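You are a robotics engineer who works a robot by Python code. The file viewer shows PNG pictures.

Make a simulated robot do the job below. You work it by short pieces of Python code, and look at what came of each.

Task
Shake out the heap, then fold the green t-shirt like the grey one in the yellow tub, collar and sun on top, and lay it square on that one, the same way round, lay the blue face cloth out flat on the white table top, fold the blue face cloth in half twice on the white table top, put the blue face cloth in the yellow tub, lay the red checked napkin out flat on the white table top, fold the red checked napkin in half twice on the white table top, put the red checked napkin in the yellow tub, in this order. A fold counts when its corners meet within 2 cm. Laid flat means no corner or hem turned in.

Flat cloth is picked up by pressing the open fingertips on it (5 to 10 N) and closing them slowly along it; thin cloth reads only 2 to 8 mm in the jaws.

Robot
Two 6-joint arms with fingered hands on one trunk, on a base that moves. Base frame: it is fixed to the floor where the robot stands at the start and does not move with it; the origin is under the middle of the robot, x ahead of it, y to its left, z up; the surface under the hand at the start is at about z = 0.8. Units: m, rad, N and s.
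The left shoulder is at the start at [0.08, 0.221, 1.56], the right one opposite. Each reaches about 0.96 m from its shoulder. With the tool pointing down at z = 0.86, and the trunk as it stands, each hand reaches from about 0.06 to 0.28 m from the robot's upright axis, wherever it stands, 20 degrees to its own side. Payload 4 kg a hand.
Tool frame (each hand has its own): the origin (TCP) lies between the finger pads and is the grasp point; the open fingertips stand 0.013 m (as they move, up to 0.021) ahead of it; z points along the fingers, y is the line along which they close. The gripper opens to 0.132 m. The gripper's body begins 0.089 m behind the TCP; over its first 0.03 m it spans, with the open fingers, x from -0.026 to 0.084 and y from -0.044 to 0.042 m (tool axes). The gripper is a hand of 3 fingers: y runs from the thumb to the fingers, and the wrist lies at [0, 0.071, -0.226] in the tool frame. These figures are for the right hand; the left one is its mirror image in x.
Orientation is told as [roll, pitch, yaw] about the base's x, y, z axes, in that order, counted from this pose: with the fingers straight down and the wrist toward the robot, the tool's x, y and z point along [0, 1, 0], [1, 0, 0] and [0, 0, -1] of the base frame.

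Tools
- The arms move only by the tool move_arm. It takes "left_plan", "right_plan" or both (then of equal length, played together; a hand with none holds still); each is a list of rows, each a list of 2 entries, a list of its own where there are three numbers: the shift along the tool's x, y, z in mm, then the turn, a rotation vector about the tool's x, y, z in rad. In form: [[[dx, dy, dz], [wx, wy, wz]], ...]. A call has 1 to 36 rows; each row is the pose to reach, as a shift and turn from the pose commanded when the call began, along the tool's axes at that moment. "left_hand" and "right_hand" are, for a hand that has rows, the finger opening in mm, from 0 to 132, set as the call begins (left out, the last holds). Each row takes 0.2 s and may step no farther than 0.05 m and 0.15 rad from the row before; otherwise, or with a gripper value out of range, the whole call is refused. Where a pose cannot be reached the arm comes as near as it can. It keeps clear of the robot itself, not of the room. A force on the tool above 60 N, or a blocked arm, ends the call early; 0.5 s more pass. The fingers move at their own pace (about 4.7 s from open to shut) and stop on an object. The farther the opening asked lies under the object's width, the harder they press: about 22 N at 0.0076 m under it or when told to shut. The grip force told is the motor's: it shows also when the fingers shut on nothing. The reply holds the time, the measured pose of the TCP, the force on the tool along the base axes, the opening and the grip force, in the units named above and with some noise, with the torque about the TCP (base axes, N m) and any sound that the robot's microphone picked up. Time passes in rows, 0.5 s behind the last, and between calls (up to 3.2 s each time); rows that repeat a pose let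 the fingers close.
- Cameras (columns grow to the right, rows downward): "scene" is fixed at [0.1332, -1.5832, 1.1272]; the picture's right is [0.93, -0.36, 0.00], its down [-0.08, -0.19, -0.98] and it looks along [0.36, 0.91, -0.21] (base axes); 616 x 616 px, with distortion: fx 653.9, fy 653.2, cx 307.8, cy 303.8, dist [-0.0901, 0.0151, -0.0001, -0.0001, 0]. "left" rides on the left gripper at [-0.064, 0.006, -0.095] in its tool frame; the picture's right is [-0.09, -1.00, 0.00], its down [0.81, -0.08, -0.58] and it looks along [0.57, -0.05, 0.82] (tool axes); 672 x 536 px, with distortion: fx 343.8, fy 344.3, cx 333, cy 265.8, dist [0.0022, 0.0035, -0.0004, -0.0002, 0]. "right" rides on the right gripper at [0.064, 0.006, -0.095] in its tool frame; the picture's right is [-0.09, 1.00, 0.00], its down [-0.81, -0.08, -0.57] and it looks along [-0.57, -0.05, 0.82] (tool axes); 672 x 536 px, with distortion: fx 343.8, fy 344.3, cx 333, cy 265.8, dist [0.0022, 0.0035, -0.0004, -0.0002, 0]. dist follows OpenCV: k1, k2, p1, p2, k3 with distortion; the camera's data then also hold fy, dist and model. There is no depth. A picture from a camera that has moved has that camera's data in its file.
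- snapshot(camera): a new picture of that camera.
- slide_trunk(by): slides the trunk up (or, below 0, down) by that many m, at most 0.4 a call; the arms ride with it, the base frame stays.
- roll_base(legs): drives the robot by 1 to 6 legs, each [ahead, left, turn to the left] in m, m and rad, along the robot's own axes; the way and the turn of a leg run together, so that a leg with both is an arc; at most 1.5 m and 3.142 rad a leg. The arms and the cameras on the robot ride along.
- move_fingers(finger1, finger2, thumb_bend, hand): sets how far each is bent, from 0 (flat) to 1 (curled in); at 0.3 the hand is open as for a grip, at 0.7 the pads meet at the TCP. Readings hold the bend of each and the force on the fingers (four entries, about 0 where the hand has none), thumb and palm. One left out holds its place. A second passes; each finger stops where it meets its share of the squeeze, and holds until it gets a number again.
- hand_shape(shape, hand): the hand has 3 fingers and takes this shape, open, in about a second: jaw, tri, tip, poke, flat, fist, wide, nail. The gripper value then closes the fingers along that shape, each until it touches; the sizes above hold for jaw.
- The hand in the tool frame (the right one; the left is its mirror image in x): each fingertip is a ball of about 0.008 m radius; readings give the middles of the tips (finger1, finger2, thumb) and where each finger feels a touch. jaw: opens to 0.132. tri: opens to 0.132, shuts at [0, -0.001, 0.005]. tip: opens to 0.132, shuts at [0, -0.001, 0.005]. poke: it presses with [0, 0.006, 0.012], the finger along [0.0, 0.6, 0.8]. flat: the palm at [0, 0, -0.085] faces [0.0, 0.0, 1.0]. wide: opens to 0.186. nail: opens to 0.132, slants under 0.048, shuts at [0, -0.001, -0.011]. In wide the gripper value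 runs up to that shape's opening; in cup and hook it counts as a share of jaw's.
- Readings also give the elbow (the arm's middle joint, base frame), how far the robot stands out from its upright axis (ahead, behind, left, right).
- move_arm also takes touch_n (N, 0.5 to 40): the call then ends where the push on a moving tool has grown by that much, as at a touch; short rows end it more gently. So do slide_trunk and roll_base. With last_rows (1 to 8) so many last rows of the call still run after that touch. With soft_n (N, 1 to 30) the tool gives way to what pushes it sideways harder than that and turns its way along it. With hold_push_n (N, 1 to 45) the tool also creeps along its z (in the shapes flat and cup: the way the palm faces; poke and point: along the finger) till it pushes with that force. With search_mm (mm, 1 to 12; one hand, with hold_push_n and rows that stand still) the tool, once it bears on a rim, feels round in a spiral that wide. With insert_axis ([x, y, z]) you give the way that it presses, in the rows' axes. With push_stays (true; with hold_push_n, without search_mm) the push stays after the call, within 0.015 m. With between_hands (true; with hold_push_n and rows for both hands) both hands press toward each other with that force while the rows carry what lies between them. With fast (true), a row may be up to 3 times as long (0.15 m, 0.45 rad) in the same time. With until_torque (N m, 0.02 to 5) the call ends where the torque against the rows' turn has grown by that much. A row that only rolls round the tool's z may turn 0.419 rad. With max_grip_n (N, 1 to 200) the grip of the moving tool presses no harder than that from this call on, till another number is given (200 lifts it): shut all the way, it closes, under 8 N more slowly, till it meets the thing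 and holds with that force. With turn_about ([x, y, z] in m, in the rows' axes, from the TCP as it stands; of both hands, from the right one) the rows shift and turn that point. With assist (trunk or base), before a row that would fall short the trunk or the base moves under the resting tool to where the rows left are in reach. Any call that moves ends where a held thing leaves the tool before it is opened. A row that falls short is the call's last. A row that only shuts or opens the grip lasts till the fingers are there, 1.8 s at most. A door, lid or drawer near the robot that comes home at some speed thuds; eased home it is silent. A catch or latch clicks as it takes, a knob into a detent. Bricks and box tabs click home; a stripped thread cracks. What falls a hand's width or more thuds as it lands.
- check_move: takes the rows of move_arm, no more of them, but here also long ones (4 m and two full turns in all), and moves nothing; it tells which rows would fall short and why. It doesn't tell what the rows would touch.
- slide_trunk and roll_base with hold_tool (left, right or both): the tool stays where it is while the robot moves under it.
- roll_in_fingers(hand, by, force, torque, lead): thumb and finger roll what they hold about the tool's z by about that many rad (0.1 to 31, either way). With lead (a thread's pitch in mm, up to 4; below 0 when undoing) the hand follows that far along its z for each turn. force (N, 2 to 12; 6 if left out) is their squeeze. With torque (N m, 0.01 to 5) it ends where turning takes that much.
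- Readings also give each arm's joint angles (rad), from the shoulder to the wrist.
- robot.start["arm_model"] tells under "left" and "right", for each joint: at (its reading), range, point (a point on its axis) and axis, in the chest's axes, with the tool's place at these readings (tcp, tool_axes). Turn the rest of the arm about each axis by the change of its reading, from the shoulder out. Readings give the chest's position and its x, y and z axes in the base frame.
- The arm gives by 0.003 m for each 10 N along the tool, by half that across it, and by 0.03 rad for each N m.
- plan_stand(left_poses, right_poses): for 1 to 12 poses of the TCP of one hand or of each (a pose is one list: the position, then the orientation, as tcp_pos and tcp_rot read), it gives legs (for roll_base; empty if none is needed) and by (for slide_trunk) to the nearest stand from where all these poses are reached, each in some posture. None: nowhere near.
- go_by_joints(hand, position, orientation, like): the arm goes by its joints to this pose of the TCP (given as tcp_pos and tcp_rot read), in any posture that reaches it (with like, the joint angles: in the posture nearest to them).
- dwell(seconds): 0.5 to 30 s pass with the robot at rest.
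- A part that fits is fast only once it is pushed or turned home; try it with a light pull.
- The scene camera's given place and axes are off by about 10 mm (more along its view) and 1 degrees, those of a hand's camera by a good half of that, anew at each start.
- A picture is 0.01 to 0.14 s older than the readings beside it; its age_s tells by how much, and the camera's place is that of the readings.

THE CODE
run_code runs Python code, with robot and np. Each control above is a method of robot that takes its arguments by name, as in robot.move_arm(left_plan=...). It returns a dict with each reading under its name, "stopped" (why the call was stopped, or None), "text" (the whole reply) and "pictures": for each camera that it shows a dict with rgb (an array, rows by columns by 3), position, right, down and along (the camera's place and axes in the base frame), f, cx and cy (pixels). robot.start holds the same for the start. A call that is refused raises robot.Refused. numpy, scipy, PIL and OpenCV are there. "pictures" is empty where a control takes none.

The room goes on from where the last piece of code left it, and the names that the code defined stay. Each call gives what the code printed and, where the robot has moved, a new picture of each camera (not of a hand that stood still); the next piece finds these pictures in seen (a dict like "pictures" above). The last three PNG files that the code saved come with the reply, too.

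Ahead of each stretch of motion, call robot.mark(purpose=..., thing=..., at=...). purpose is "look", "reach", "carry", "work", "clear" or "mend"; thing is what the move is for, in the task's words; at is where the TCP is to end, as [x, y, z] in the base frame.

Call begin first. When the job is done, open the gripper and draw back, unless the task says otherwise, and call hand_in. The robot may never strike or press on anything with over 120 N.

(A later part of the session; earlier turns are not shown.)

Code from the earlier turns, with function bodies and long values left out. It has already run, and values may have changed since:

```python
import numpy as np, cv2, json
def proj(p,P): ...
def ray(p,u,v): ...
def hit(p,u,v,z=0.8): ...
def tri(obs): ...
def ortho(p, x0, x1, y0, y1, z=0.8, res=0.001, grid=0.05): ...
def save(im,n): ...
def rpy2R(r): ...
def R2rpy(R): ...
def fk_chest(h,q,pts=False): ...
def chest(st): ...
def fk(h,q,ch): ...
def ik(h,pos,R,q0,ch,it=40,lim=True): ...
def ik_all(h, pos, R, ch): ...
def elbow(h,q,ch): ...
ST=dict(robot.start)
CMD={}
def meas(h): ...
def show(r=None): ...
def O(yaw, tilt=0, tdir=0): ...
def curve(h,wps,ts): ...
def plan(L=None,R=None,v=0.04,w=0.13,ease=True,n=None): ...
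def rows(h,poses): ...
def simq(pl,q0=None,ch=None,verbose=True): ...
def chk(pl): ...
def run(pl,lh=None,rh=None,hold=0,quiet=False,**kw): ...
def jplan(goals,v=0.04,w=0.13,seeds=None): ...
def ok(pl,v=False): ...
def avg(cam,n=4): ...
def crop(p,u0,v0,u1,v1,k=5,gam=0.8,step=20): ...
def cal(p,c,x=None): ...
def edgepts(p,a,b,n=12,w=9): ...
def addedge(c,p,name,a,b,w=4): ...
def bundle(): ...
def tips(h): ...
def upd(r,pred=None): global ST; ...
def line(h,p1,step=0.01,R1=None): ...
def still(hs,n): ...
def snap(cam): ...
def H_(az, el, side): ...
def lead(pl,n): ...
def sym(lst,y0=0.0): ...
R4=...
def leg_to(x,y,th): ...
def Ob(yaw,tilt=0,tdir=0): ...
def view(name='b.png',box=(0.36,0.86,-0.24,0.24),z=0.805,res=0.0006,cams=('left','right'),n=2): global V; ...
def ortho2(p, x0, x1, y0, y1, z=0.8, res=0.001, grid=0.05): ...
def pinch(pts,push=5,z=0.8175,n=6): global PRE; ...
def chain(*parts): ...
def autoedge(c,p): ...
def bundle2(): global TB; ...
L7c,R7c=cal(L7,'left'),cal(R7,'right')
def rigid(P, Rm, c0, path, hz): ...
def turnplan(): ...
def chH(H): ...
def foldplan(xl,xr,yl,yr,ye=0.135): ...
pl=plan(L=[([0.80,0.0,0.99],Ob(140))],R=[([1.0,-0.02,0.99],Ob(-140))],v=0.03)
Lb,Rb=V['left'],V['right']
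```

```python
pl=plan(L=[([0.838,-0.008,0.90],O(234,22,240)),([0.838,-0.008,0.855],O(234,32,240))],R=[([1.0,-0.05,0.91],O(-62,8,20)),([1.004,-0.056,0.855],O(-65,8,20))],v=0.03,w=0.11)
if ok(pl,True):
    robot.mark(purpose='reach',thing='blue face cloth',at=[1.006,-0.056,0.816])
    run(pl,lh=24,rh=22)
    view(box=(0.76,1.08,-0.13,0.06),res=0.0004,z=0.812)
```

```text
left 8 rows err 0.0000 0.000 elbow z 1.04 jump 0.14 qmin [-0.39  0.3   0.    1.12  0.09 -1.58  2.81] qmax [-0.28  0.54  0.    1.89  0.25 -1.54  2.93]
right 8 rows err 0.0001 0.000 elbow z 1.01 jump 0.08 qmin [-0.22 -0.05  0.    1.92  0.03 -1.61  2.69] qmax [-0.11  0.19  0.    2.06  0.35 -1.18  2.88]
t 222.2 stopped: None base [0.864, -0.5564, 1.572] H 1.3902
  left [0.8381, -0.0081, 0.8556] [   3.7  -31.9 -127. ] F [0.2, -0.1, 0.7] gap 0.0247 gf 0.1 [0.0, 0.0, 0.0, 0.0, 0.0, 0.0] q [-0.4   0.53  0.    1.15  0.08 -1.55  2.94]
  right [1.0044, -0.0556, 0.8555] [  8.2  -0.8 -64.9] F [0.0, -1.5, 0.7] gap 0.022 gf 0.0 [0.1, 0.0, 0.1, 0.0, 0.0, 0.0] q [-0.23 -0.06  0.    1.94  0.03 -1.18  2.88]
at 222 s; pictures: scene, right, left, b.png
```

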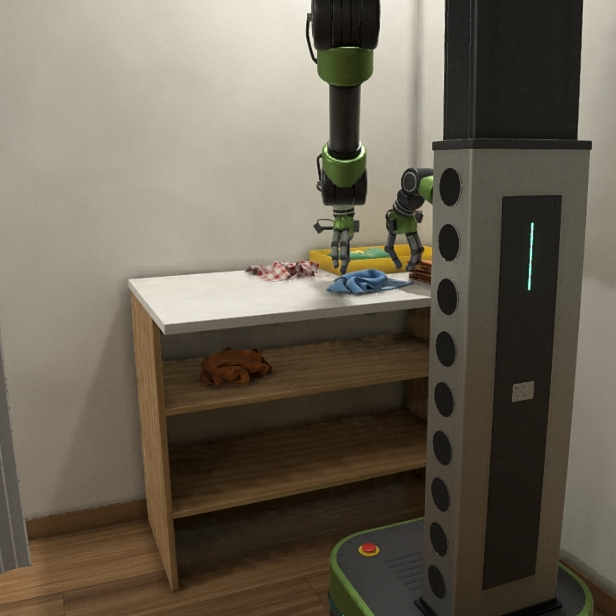

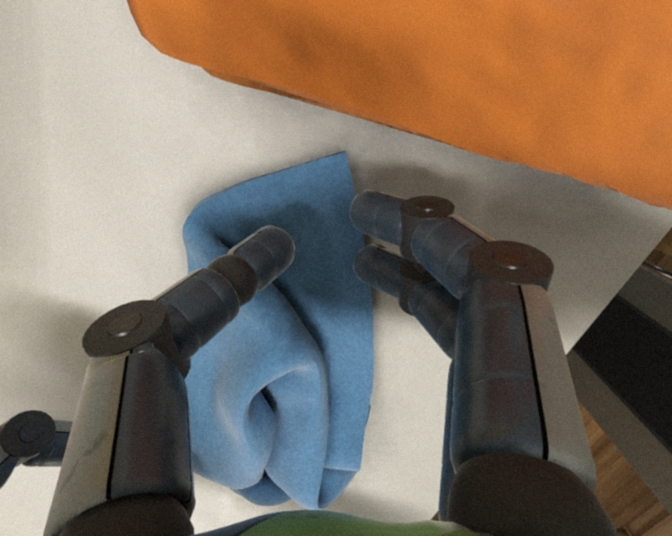

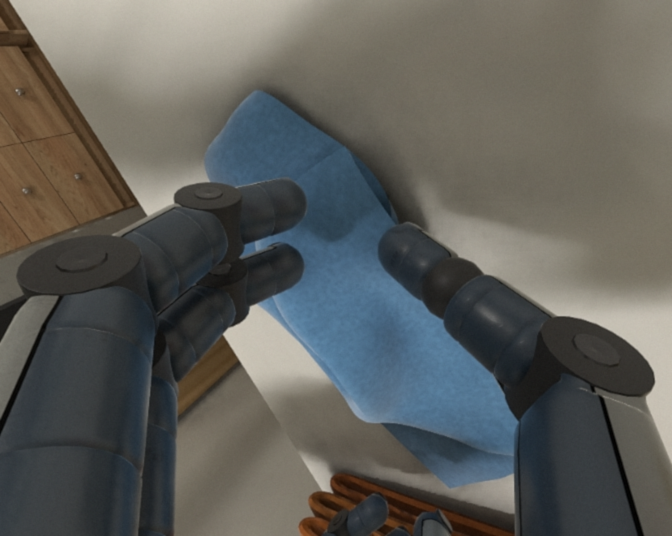

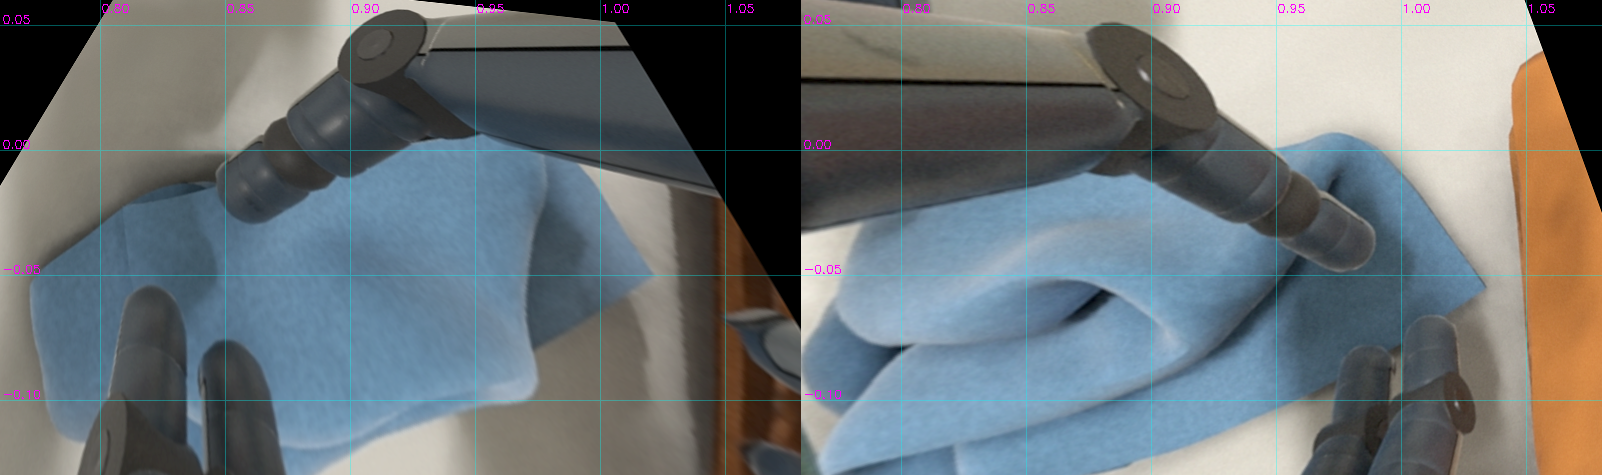

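```python
pl=plan(L=[([0.836,-0.011,0.835],None),([0.836,-0.012,0.828],None),([0.826,-0.024,0.834],None)],R=[([1.008,-0.055,0.835],None),([1.009,-0.055,0.822],None),([1.009,-0.055,0.8172],None)],v=0.008)
run(pl,hold=1)
save(np.hstack([snap(h)['rgb'] for h in('left','right')]),'a.png')
```

```text
t 224.7 stopped: None base [0.864, -0.5564, 1.572] H 1.3902
  left [0.8266, -0.0238, 0.8338] [   3.7  -31.8 -127. ] F [-0.1, 0.5, 0.0] gap 0.025 gf 0.1 [0.0, 0.1, 0.0, 0.0, 0.0, 0.0] q [-0.39  0.47  0.    1.18  0.08 -1.52  2.93]
  right [1.0086, -0.0555, 0.8172] [  8.1  -0.8 -64.9] F [-0.2, -2.0, 2.6] gap 0.0211 gf 0.0 [0.1, 0.0, 0.0, 0.0, 0.1, 0.0] q [-0.22 -0.07  0.    1.84  0.04 -1.07  2.86]
at 225 s; pictures: scene, right, left, a.png
```

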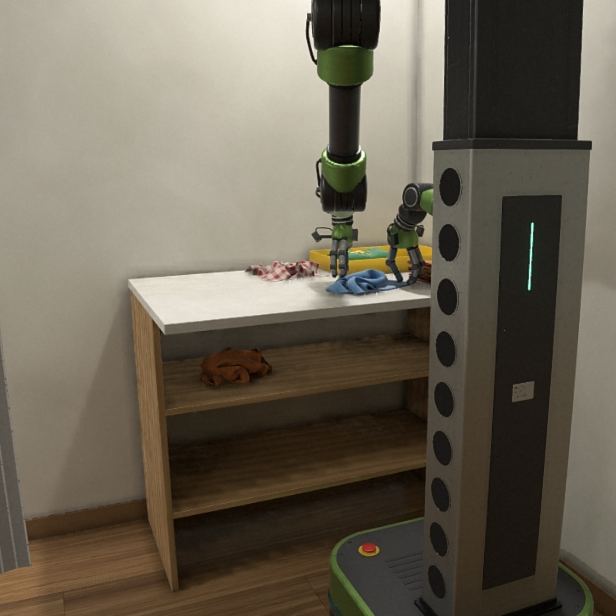

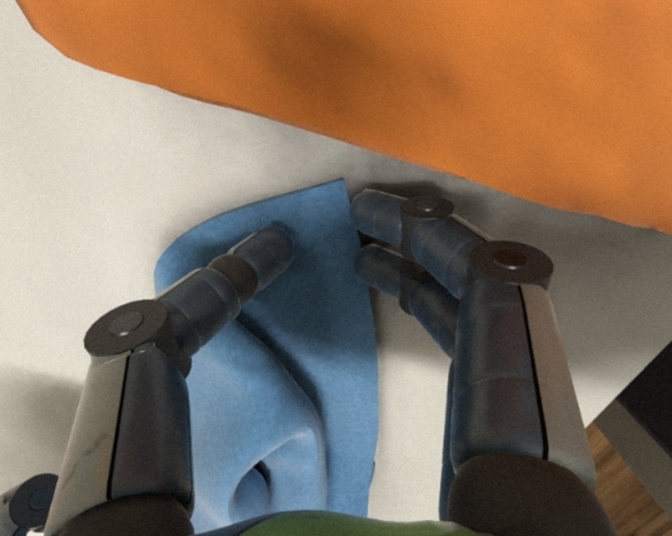

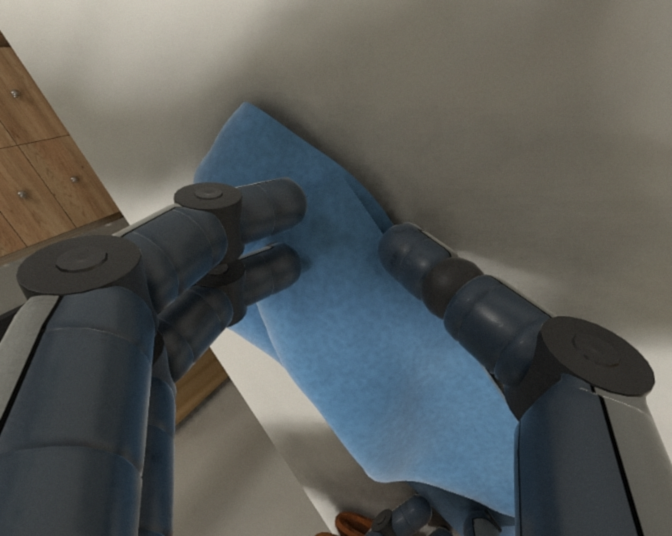

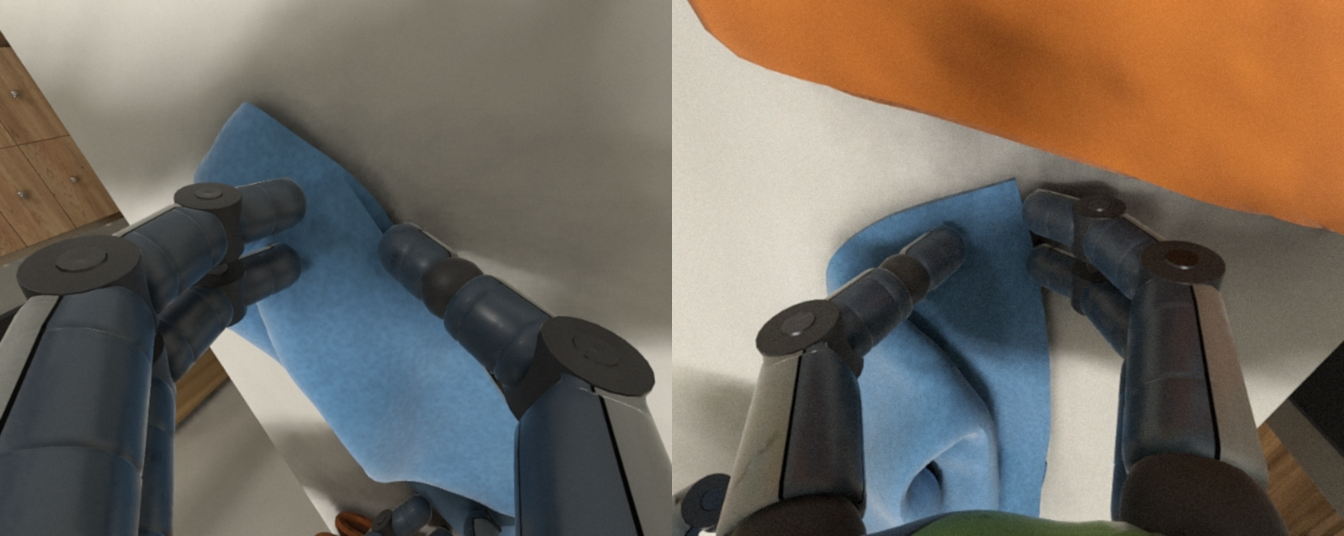

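```python
pl={'left':[(CMD['left'][0]+[0,0,-0.002],CMD['left'][1])]*7,'right':[(CMD['right'][0]+[0,0,-0.0015],CMD['right'][1])]*7}
run(pl,lh=0,rh=0)
```

```text
t 226.7 stopped: None base [0.864, -0.5564, 1.572] H 1.3902
  left [0.8265, -0.024, 0.8322] [   3.7  -31.9 -127. ] F [0.0, 0.3, 0.5] gap 0.0 gf 22.3 [0.1, 0.1, 0.0, 0.1, 0.0, 0.1] q [-0.39  0.47  0.    1.18  0.08 -1.52  2.92]
  right [1.0084, -0.0552, 0.8174] [  8.2  -0.7 -64.9] F [0.2, -0.8, 4.4] gap 0.0 gf 22.0 [0.0, 0.1, 0.0, 0.0, 0.0, 0.1] q [-0.22 -0.07  0.    1.84  0.04 -1.07  2.86]
at 227 s; pictures: scene, right, left
```

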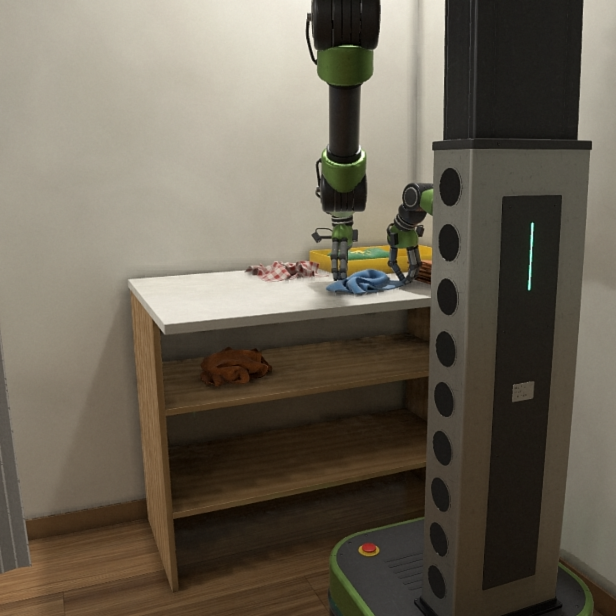

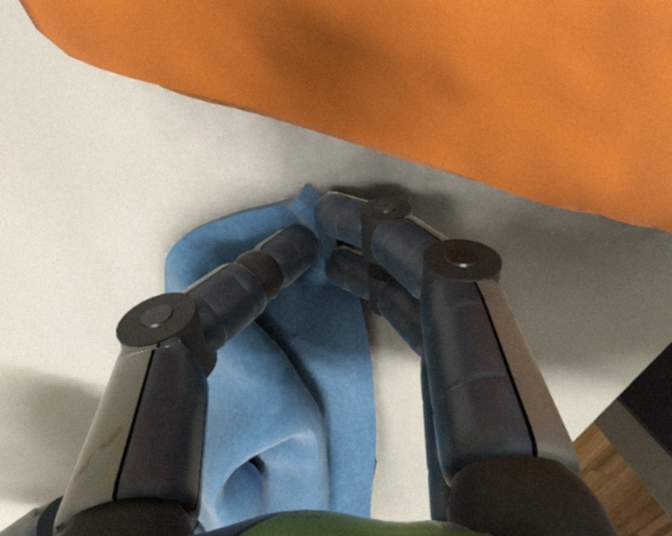

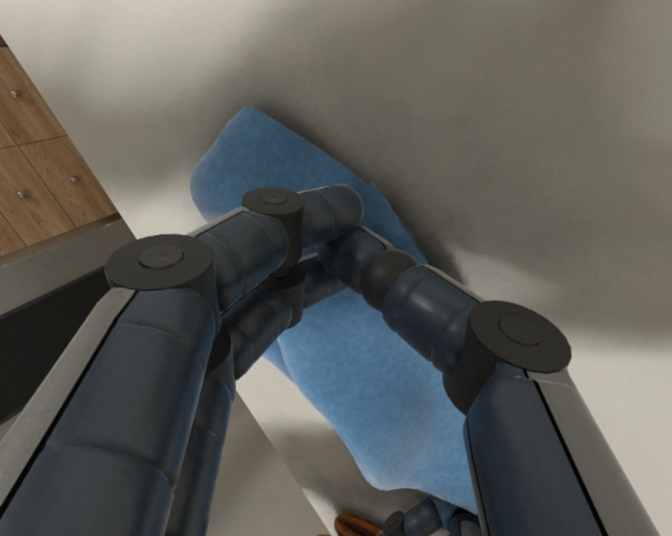

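```python
robot.mark(purpose='mend',thing='blue face cloth (second corner)',at=[0.836,0.008,0.85])
pl=plan(L=[([0.829,-0.016,0.848],None),([0.836,0.006,0.85],O(234,24,240))],v=0.012,w=0.05)
run(pl,lh=24,hold=1)
L9=cal(avg('left'),'left');save(crop(L9,180,60,460,340,4,0.6),'a.png')
view(box=(0.76,0.94,-0.08,0.06),res=0.00025,z=0.812)
```

```text
t 229.2 stopped: None base [0.864, -0.5564, 1.572] H 1.3902
  left [0.836, 0.006, 0.8495] [   2.8  -23.7 -126.6] F [-0.4, -0.1, 0.7] gap 0.0241 gf 0.1 [0.0, 0.0, 0.1, 0.0, 0.0, 0.1] q [-0.38  0.47  0.    1.25  0.11 -1.45  2.91]
  right [1.0083, -0.0552, 0.8174] [  8.2  -0.7 -64.9] F [-0.5, -0.8, 4.6] gap 0.0 gf 22.4 [0.0, 0.1, 0.0, 0.0, 0.1, 0.0] q [-0.22 -0.07  0.    1.84  0.04 -1.07  2.86]
at 229 s; pictures: scene, left, a.png, b.png
```

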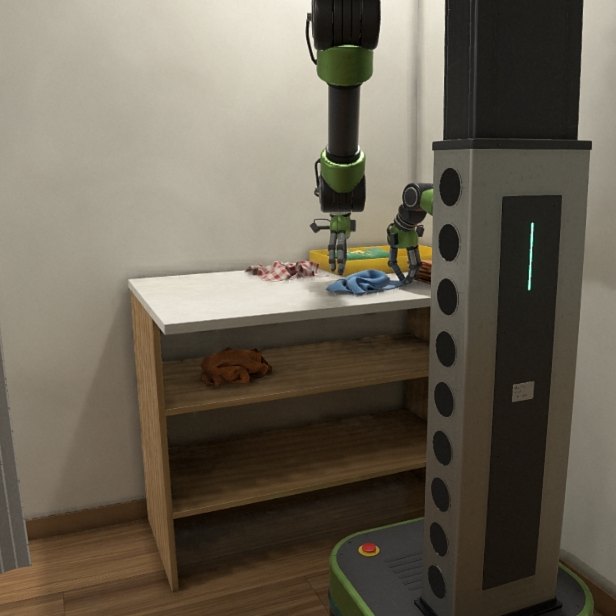

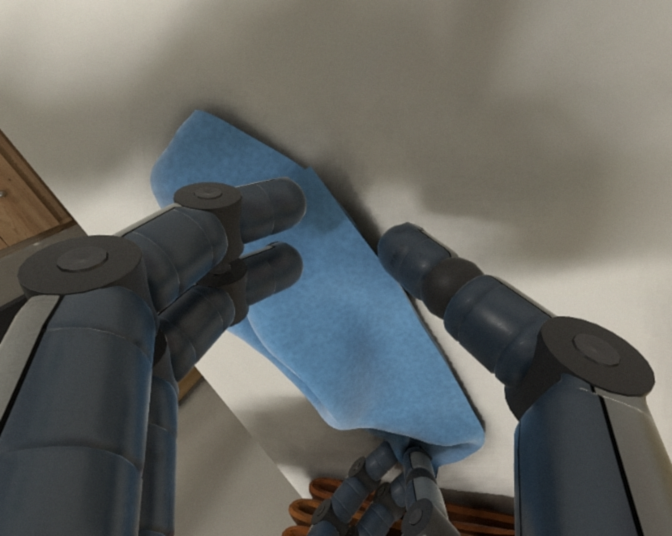

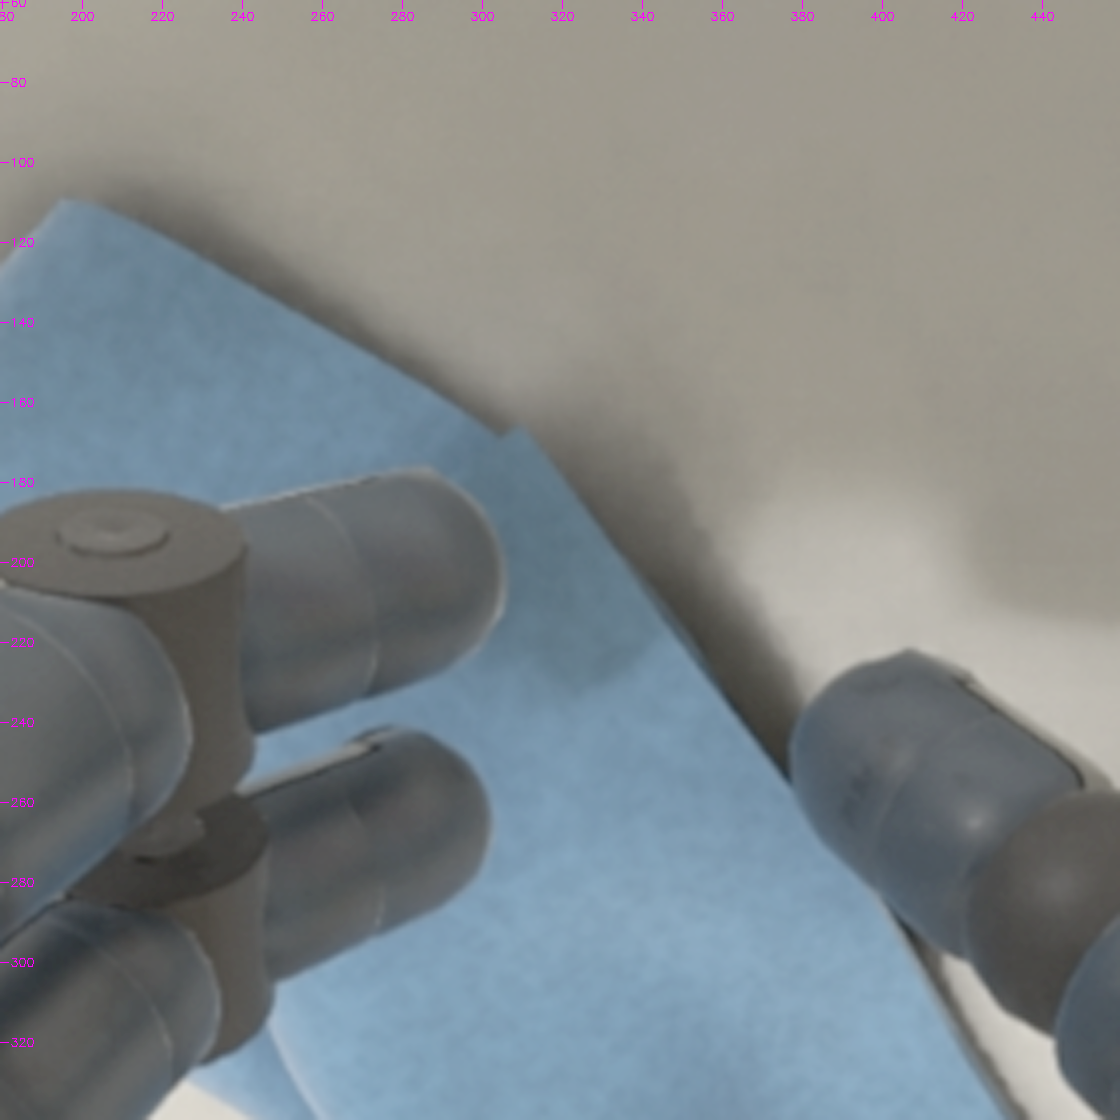

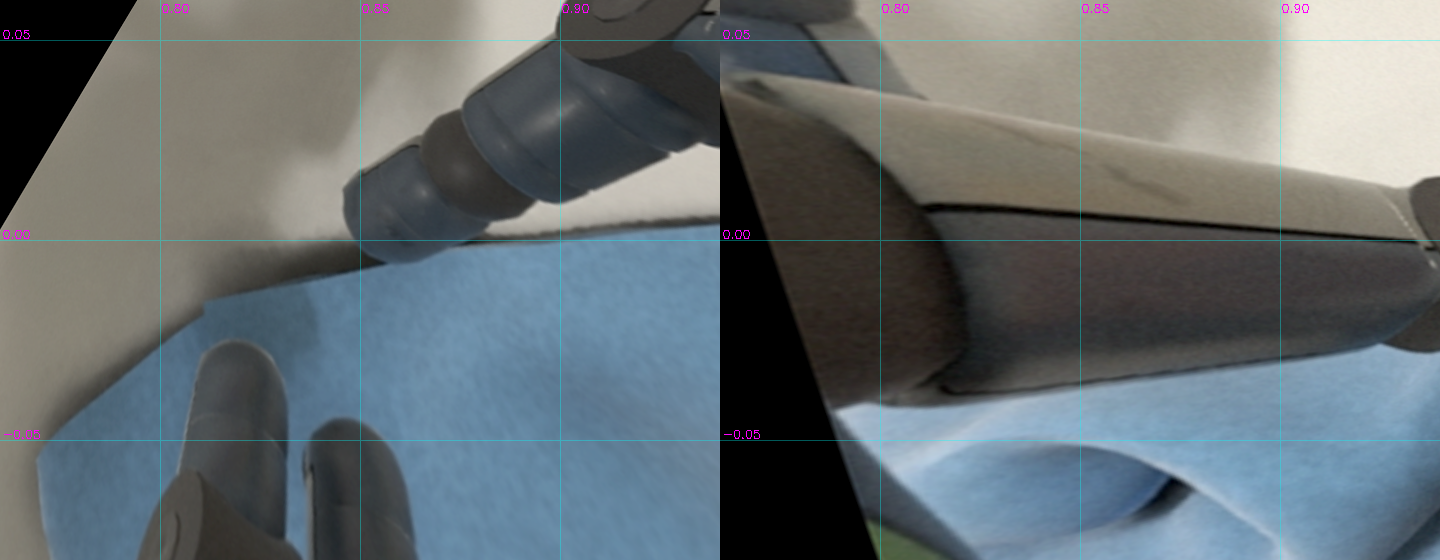

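```python
pl=plan(L=[([0.835,-0.010,0.85],O(232,3,240)),([0.835,-0.012,0.835],O(232)),([0.838,0.002,0.828],None),([0.841,0.015,0.8185],None)],v=0.008,w=0.1)
if ok(pl,True):
    run(pl)
    save(snap('left')['rgb'],'a.png')
```

```text
left 12 rows err 0.0001 0.000 elbow z 1.03 jump 0.11 qmin [-0.37  0.16  0.    1.28  0.12 -1.43  2.77] qmax [-0.34  0.45  0.    1.63  0.24 -1.05  2.9 ]
t 231.9 stopped: None base [0.864, -0.5564, 1.572] H 1.3903
  left [0.8404, 0.0151, 0.8207] [ 1.000e-01 -2.000e-01 -1.277e+02] F [0.0, -1.4, 3.9] gap 0.0247 gf 0.0 [0.0, 0.1, 0.0, 0.0, 0.0, 0.0] q [-0.34  0.22  0.    1.5   0.23 -1.06  2.79]
  right [1.0083, -0.0553, 0.8174] [  8.2  -0.7 -64.9] F [0.0, -0.8, 4.5] gap 0.0 gf 22.2 [0.1, 0.1, 0.0, 0.0, 0.0, 0.0] q [-0.22 -0.07  0.    1.84  0.04 -1.07  2.86]
at 232 s; pictures: scene, left, a.png
```

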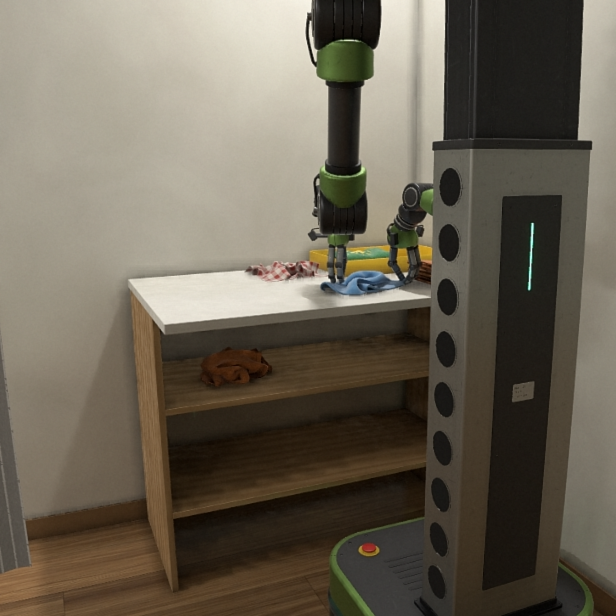

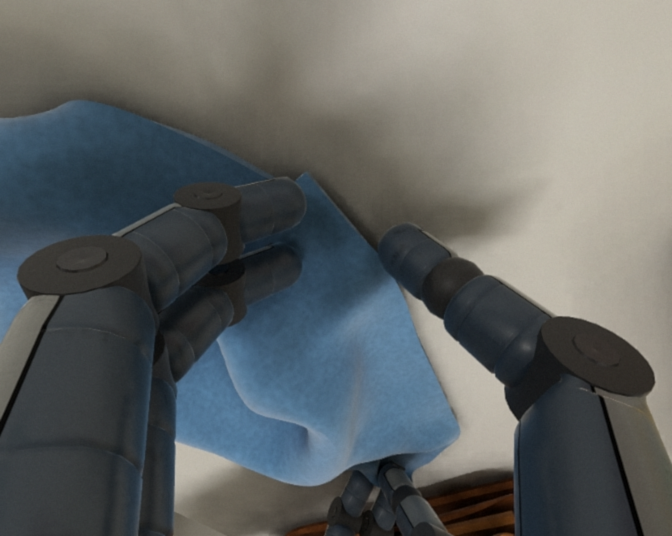

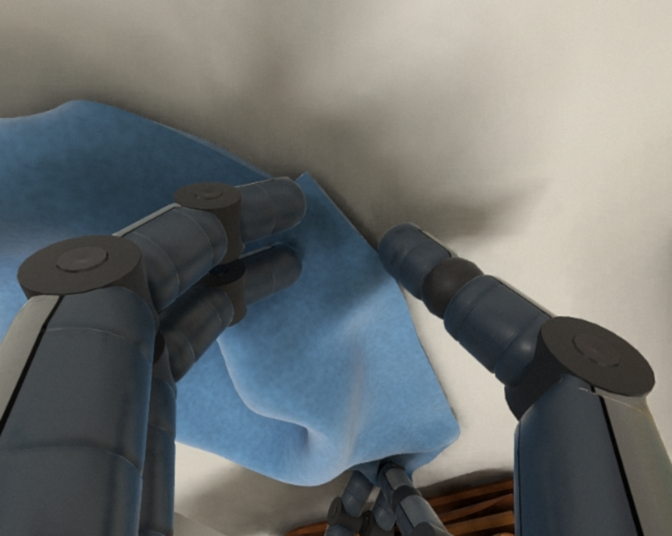

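```python
pl=plan(L=[([0.838,0.017,0.8185],O(232,9,232))],n=2,ease=False)
run(pl,quiet=True)
run(still(['left'],6),lh=0,hold_push_n=4)
save(snap('left')['rgb'],'a.png')
robot.mark(purpose='work',thing='blue face cloth (lay out flat)',at=[0.99,-0.03,0.93])
pl=plan(L=[([0.835,0.015,0.86],O(232,5,232)),([0.80,-0.01,0.93],O(234))],R=[([1.003,-0.052,0.86],O(-60,6,20)),([0.985,-0.03,0.93],O(-40))],v=0.02)
if ok(pl): run(pl)
```

```text
t 235.9 stopped: None base [0.864, -0.5564, 1.572] H 1.3902
  left [0.8379, 0.0168, 0.8185] [  -0.2   -9.  -128.1] F [0.1, -0.2, 3.7] gap 0.0 gf 22.6 [0.0, 0.0, 0.0, 0.0, 0.0, 0.0] q [-0.36  0.32  0.    1.39  0.16 -1.18  2.82]
  right [1.0083, -0.0553, 0.8174] [  8.2  -0.7 -64.9] F [-0.1, -1.1, 4.3] gap 0.0 gf 21.6 [0.0, 0.1, 0.0, 0.0, 0.0, 0.1] q [-0.22 -0.07  0.    1.84  0.04 -1.07  2.86]
t 238.3 stopped: None base [0.864, -0.5564, 1.572] H 1.3902
  left [0.7998, -0.0102, 0.9283] [ 1.000e-01  2.000e-01 -1.259e+02] F [0.7, -0.3, 0.5] gap 0.0 gf 3.1 [0.1, 0.0, 0.0, 0.0, 0.1, 0.0] q [-0.28  0.18  0.    1.88  0.22 -1.39  2.83]
  right [0.9855, -0.0303, 0.9281] [ -0.2   0.2 -40.3] F [-0.5, -1.2, 0.2] gap 0.0 gf 21.9 [0.0, 0.0, 0.0, 0.1, 0.1, 0.0] q [-0.11  0.12  0.    1.95  0.46 -1.53  2.49]
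at 238 s; pictures: scene, right, left, a.png
```

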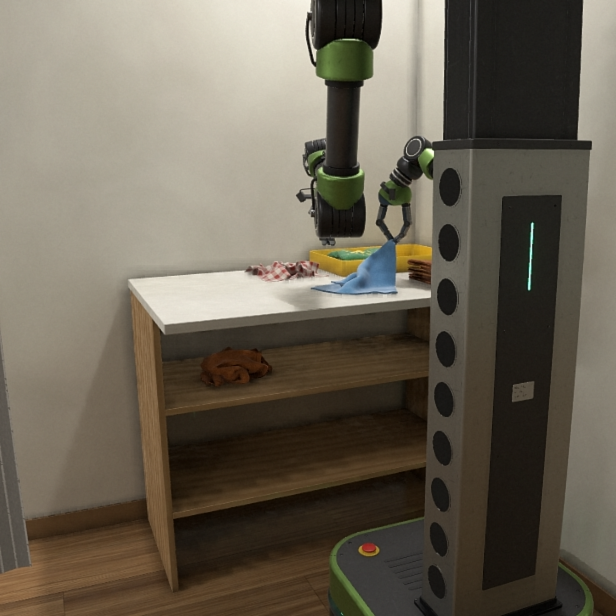

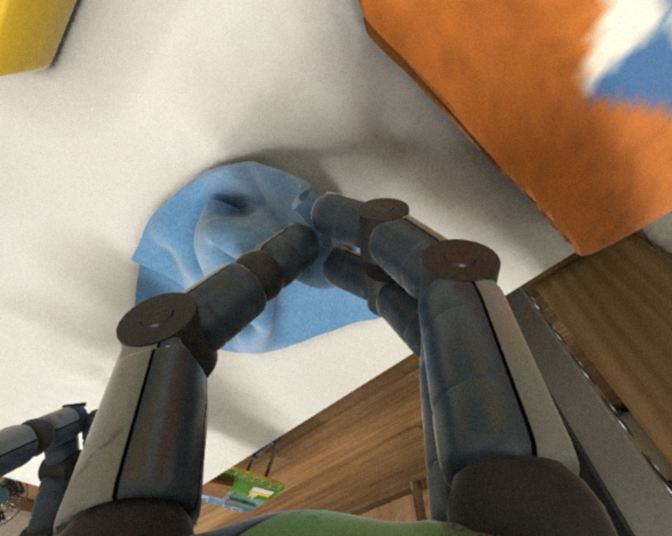

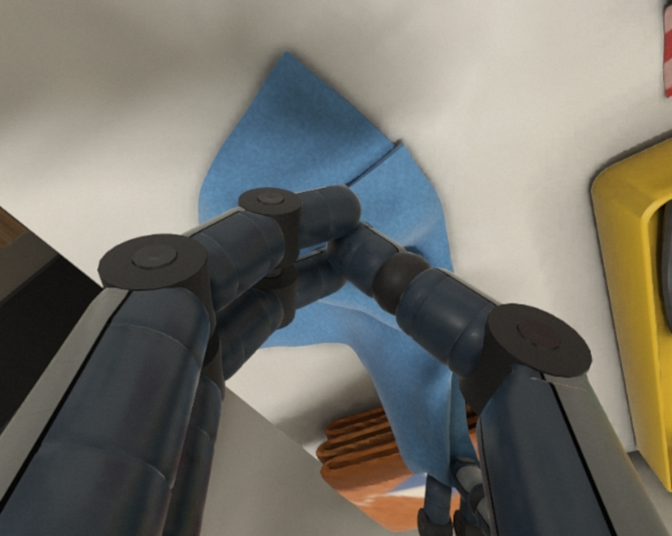

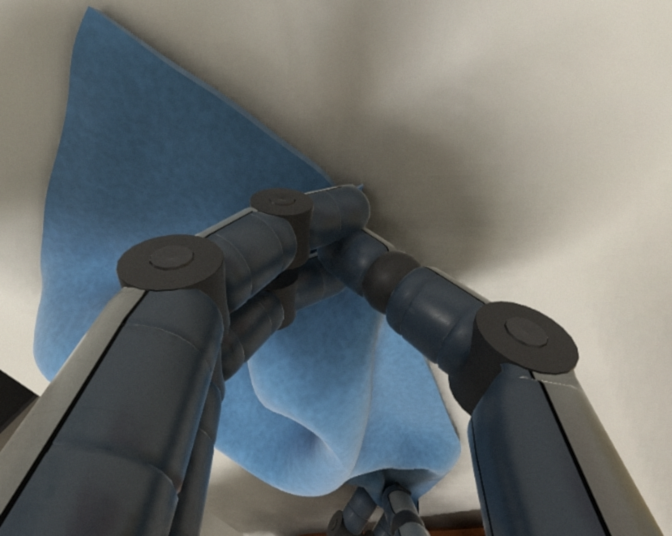

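```python
show()
pl=avg('left',3); pr=avg('right',3); ps=avg('scene',3)
save(pl['rgb'],'a.png'); save(pr['rgb'],'b.png'); save(ps['rgb'],'c.png')
```

```text
t 238.3 stopped: None base [0.864, -0.5564, 1.572] H 1.3902
  left [0.7998, -0.0102, 0.9283] [ 1.000e-01  2.000e-01 -1.259e+02] F [0.7, -0.3, 0.5] gap 0.0 gf 3.1 [0.1, 0.0, 0.0, 0.0, 0.1, 0.0] q [-0.28  0.18  0.    1.88  0.22 -1.39  2.83]
  right [0.9855, -0.0303, 0.9281] [ -0.2   0.2 -40.3] F [-0.5, -1.2, 0.2] gap 0.0 gf 21.9 [0.0, 0.0, 0.0, 0.1, 0.1, 0.0] q [-0.11  0.12  0.    1.95  0.46 -1.53  2.49]
at 242 s; pictures: a.png, b.png, c.png
```

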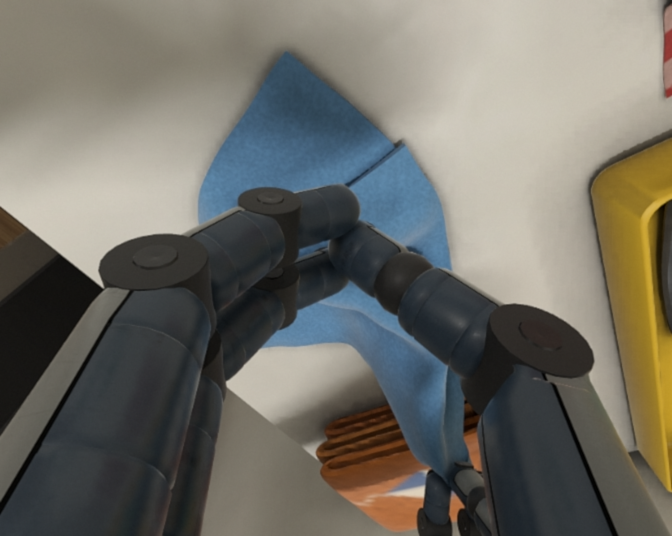

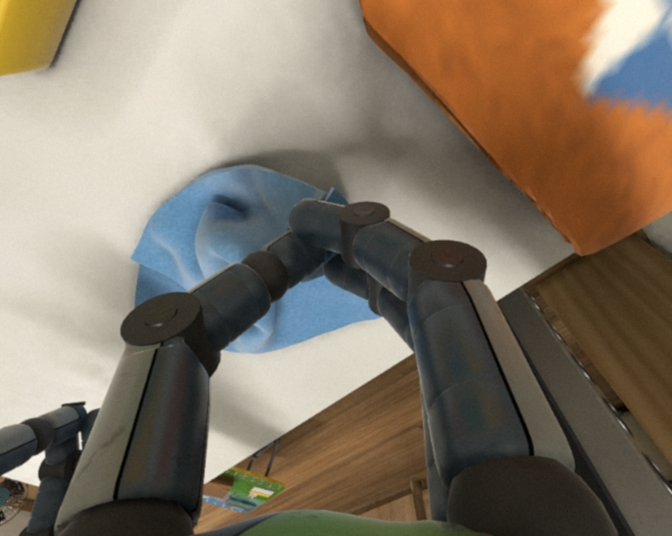

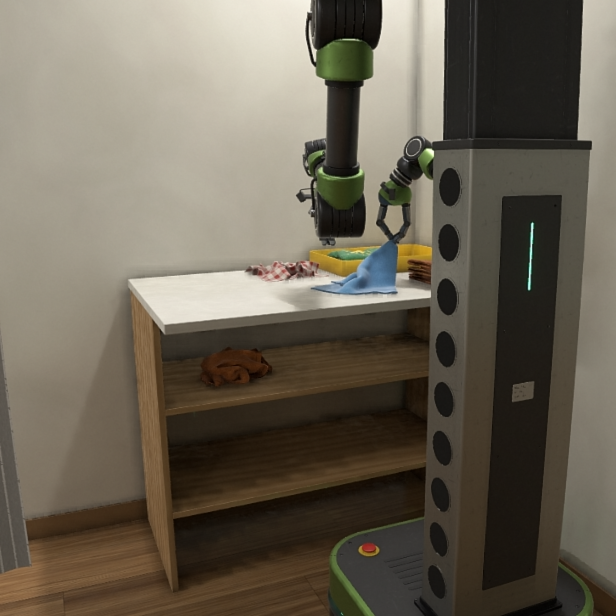

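```python
PL=cal(pl,'left');PR=cal(pr,'right')
try: PS=cal(ps,'scene')
except Exception as e: print('noscene',e);PS=ps
for n,p,u,v in [('C',PL,287,52),('B',PL,401,141),('e1',PL,200,200),('e2',PL,265,347),('r1',PR,382,318),('r2',PR,260,352),('r3',PR,228,350),('rB',PR,132,258),('r5',PR,245,165),('r6',PR,345,200),('sD',PS,397,292),('sC',PS,311,289)]:
    print(n,hit(p,u,v,0.803).round(3))
save(crop(ps,290,210,440,310,k=7),'a.png')
view(box=(0.68,1.08,-0.24,0.12),z=0.803)
save(crop(pr,120,140,420,380,k=3),'c.png')
```

```text
C [ 0.746 -0.013  0.803]
B [0.819 0.022 0.803]
e1 [ 0.788 -0.112  0.803]
e2 [ 0.927 -0.16   0.803]
r1 [ 0.909 -0.173  0.803]
r2 [ 0.793 -0.121  0.803]
r3 [ 0.773 -0.096  0.803]
rB [0.811 0.022 0.803]
r5 [0.938 0.002 0.803]
r6 [ 0.968 -0.065  0.803]
sD [ 0.947 -0.101  0.803]
sC [0.753 0.021 0.803]
at 242 s; pictures: a.png, b.png, c.png
```

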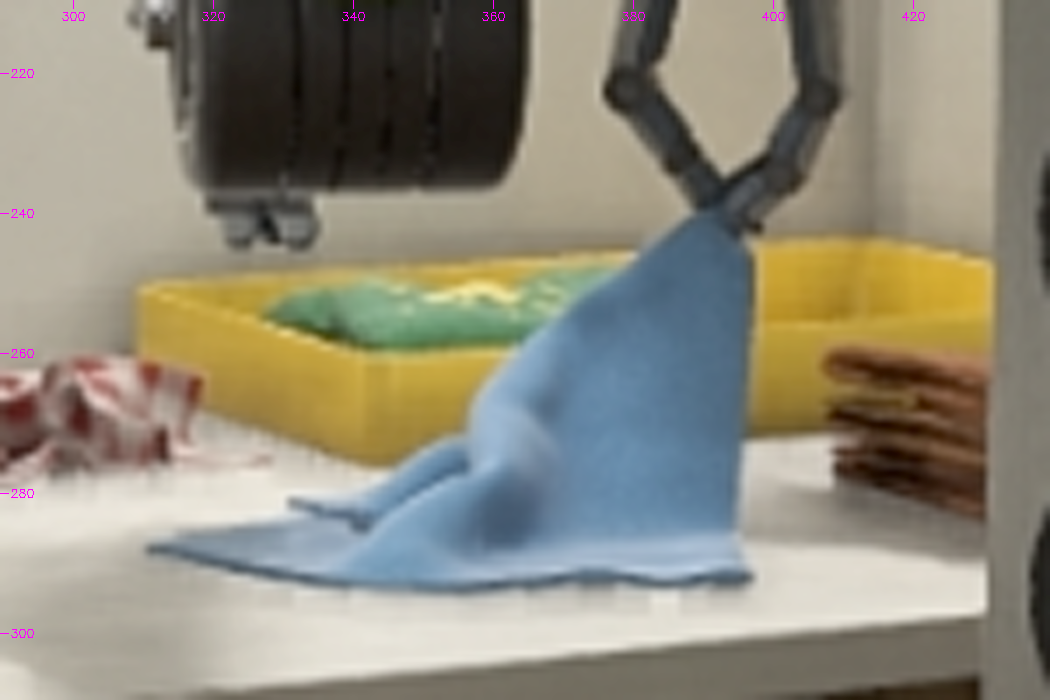

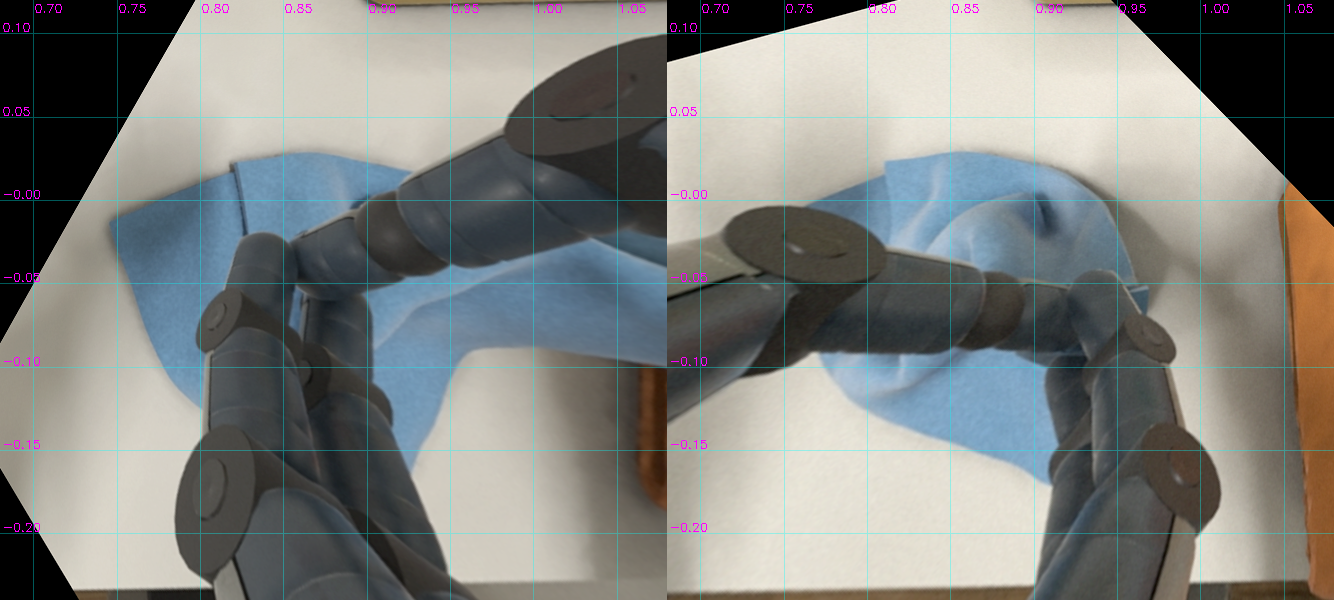

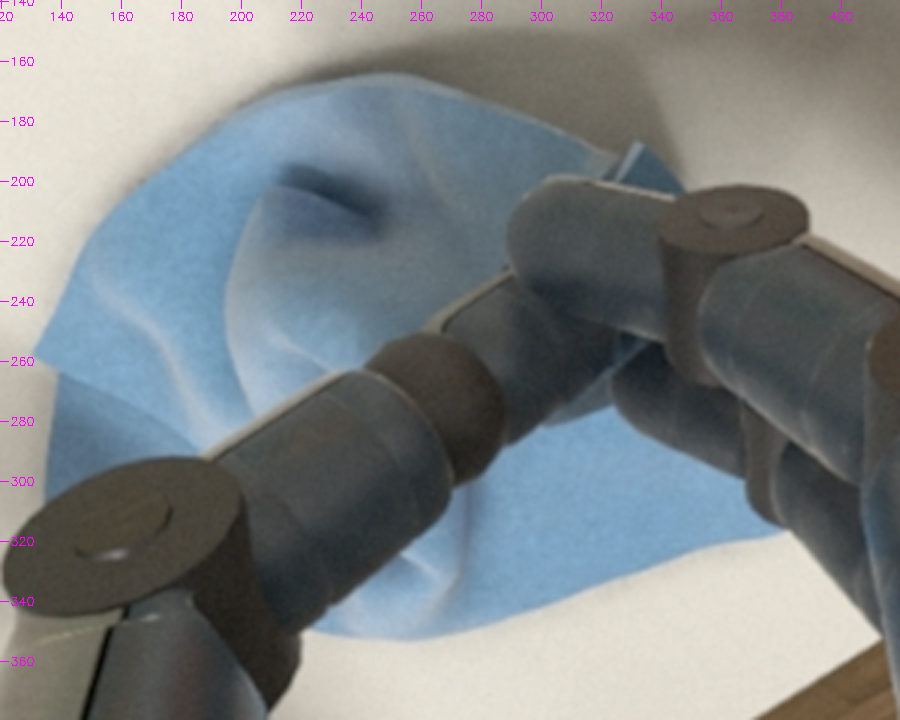

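```python
for yaw in(-114,-120,-126,-132,-140,-150):
    pl_=plan(L=[([0.87,-0.15,0.90],O(yaw)),([0.905,-0.168,0.86],O(yaw)),([0.905,-0.168,0.816],O(yaw))])
    print(yaw,ok(pl_));simq(pl_)
print(robot.check_move(left_plan=rows('left',pl_['left']))['text'])
print({k:v for k,v in ST.items() if k not in('text','pictures')})
```

```text
left hand would fall short: row 3, 4, 5, 6, 7, 8, 9 (row 3: joint 6 at its end (1 is at the shoulder); short by 0.004 m and 0.017 rad; another posture of the arm reaches the last pose; with assist the robot looks for a place from which the rows are in reach)
left fingertips at the last pose, as now bent (base frame): [[0.893, -0.167, 0.811], [0.915, -0.175, 0.811], [0.907, -0.163, 0.814]]
left 9 rows err 0.0466 0.512 elbow z 1.01 jump 0.11 qmin [-0.76 -0.08  0.    1.86 -0.24 -1.39  2.86] qmax [-0.29  0.15  0.    2.1   0.21 -1.13  3.  ]
-114 False
left 9 rows err 0.0466 0.512 elbow z 1.01 jump 0.11 qmin [-0.76 -0.08  0.    1.86 -0.24 -1.39  2.86] qmax [-0.29  0.15  0.    2.1   0.21 -1.13  3.  ]
left hand would fall short: row 4, 5, 6, 7, 8, 9 (row 4: joint 6 at its end (1 is at the shoulder); short by 0.023 m and 0.017 rad; another posture of the arm reaches the last pose; with assist the robot looks for a place from which the rows are in reach)
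left fingertips at the last pose, as now bent (base frame): [[0.893, -0.165, 0.811], [0.914, -0.176, 0.811], [0.908, -0.163, 0.814]]
left 9 rows err 0.0345 0.379 elbow z 1.01 jump 0.10 qmin [-0.74 -0.1   0.    1.87 -0.15 -1.39  2.85] qmax [-0.29  0.15  0.    2.1   0.21 -1.09  3.  ]
-120 False
left 9 rows err 0.0345 0.379 elbow z 1.01 jump 0.10 qmin [-0.74 -0.1   0.    1.87 -0.15 -1.39  2.85] qmax [-0.29  0.15  0.    2.1   0.21 -1.09  3.  ]
left hand would fall short: row 5, 6, 7, 8, 9 (row 5: joint 6 at its end (1 is at the shoulder); short by 0.031 m and 0.0 rad; the last pose is in reach with the trunk moved by 0.05 m; with assist the robot looks for a place from which the rows are in reach)
left fingertips at the last pose, as now bent (base frame): [[0.893, -0.164, 0.811], [0.913, -0.177, 0.811], [0.908, -0.164, 0.814]]
left 9 rows err 0.0218 0.239 elbow z 1.01 jump 0.09 qmin [-0.72 -0.11  0.    1.88 -0.06 -1.4   2.84] qmax [-0.29  0.15  0.    2.11  0.22 -1.07  3.  ]
-126 False
left 9 rows err 0.0218 0.239 elbow z 1.01 jump 0.09 qmin [-0.72 -0.11  0.    1.88 -0.06 -1.4   2.84] qmax [-0.29  0.15  0.    2.11  0.22 -1.07  3.  ]
left hand would fall short: row 6, 7, 8, 9 (row 6: joint 6 at its end (1 is at the shoulder); short by 0.014 m and 0.0 rad; no clear posture reaches the last pose from here; it does with the base 0.1 m ahead and 0.0 to the left; it does with the tool turned by [0.017, -0.262, 0.0] rad about the base axes; with assist the robot looks for a place from which the rows are in reach)
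left fingertips at the last pose, as now bent (base frame): [[0.894, -0.163, 0.811], [0.912, -0.178, 0.811], [0.909, -0.164, 0.814]]
left 9 rows err 0.0092 0.101 elbow z 1.01 jump 0.09 qmin [-0.69 -0.12  0.    1.88  0.03 -1.4   2.84] qmax [-0.29  0.16  0.    2.1   0.22 -1.07  3.  ]
-132 False
left 9 rows err 0.0092 0.101 elbow z 1.01 jump 0.09 qmin [-0.69 -0.12  0.    1.88  0.03 -1.4   2.84] qmax [-0.29  0.16  0.    2.1   0.22 -1.07  3.  ]
-140 True
left 9 rows err 0.0001 0.000 elbow z 1.01 jump 0.09 qmin [-0.67 -0.11  0.    1.87  0.14 -1.41  2.83] qmax [-0.29  0.16  0.    2.1   0.23 -1.08  2.93]
-150 True
left 9 rows err 0.0001 0.000 elbow z 1.01 jump 0.10 qmin [-0.63 -0.1   0.    1.86  0.24 -1.43  2.68] qmax [-0.29  0.16  0.    2.08  0.33 -1.12  2.81]
every row is in reach
left fingertips at the last pose, as now bent (base frame): [[0.896, -0.159, 0.811], [0.909, -0.18, 0.811], [0.91, -0.165, 0.814]]
{'stopped': None, 't': 238.3, 'left_tcp_pos': [0.7998, -0.0102, 0.9283], 'left_tcp_rot': [0.002, 0.004, -2.197], 'left_ft_force': [0.7, -0.3, 0.5], 'left_torque': [0.06, 0.08, 0.05], 'left_finger_gap': 0.0, 'left_finger_force': 3.1, 'left_shape': 'jaw', 'left_bend': [0.72, 0.71, 0.71], 'left_finger forces': [0.1, 0.0, 0.0, 0.0, 0.1, 0.0], 'left_fingertips': [[-0.0121, 0.003, 0.0051], [0.0122, 0.0043, 0.0048], [-0.0003, -0.0048, 0.0026]], 'left_joint angles': [-0.278, 0.176, 0.0, 1.883, 0.225, -1.391, 2.831], 'left_elbow': [0.6691, -0.378, 1.028], 'right_tcp_pos': [0.9855, -0.0303, 0.9281], 'right_tcp_rot': [-0.003, 0.003, -0.703], 'right_ft_force': [-0.5, -1.2, 0.2], 'right_torque': [0.2, -0.09, -0.06], 'right_finger_gap': 0.0, 'right_finger_force': 21.9, 'right_shape': 'jaw', 'right_bend': [0.71, 0.71, 0.7], 'right_finger forces': [0.0, 0.0, 0.0, 0.1, 0.1, 0.0], 'right_fingertips':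 [[0.0119, 0.0047, 0.006], [-0.0118, 0.006, 0.006], [0.0007, -0.01, 0.005]], 'right_joint angles': [-0.106, 0.122, 0.0, 1.953, 0.464, -1.531, 2.492], 'right_elbow': [1.074, -0.395, 1.023], "left joints allow a turn about the tool's z of": [1.222, -0.175], "right joints allow a turn about the tool's z of": [0.524, -0.873], 'trunk travel left (down, up)': [-0.643, 0.197], 'robot x, y, heading': [0.864, -0.5564, 1.572], 'stands out': [0.6, 0.29, 0.31, 0.3], 'chest position': [0.8621, -0.5542, 1.3902], 'chest axes': [[0.0012, 1.0, -0.0023], [-1.0, 0.0012, 0.0002], [0.0002, 0.0023, 1.0]]}
at 242 s; pictures: scene
```

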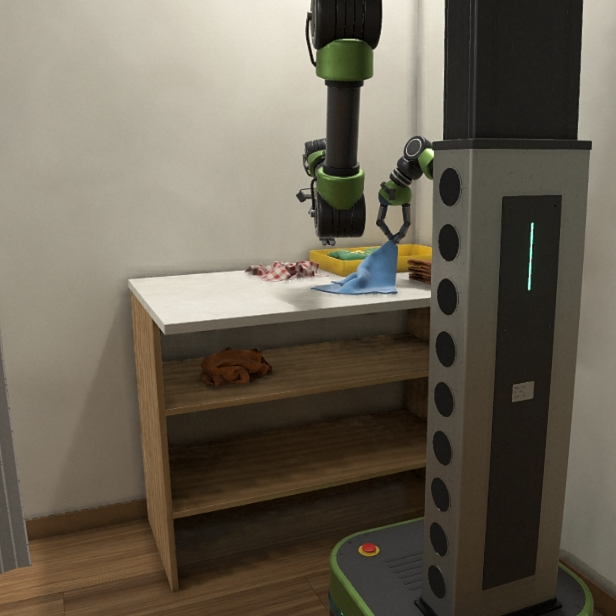

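```python
robot.mark(purpose='reach',thing='blue face cloth, near corner',at=[0.897,-0.165,0.817])
pl_=plan(L=[([0.84,-0.125,0.905],O(-137)),([0.895,-0.168,0.85],O(-139))],v=0.03)
if ok(pl_):
    run(pl_,lh=28,hold=2)
    view(box=(0.82,1.0,-0.24,-0.06),z=0.803,res=0.0003)
    save(V['left']['rgb'],'a.png')
```

```text
t 244.9 stopped: None base [0.864, -0.5564, 1.572] H 1.3902
  left [0.8959, -0.1675, 0.8502] [-1.000e-01 -1.000e-01 -1.389e+02] F [0.4, 0.4, 0.5] gap 0.0272 gf 0.1 [0.0, 0.0, 0.0, 0.0, 0.0, 0.1] q [-0.66 -0.12  0.    1.99  0.13 -1.18  2.94]
  right [0.9855, -0.0304, 0.9279] [ -0.2   0.2 -40.3] F [-0.1, -1.1, 0.3] gap 0.0 gf 22.0 [0.0, 0.0, 0.0, 0.1, 0.0, 0.0] q [-0.11  0.12  0.    1.95  0.46 -1.53  2.49]
at 245 s; pictures: scene, left, b.png, a.png
```

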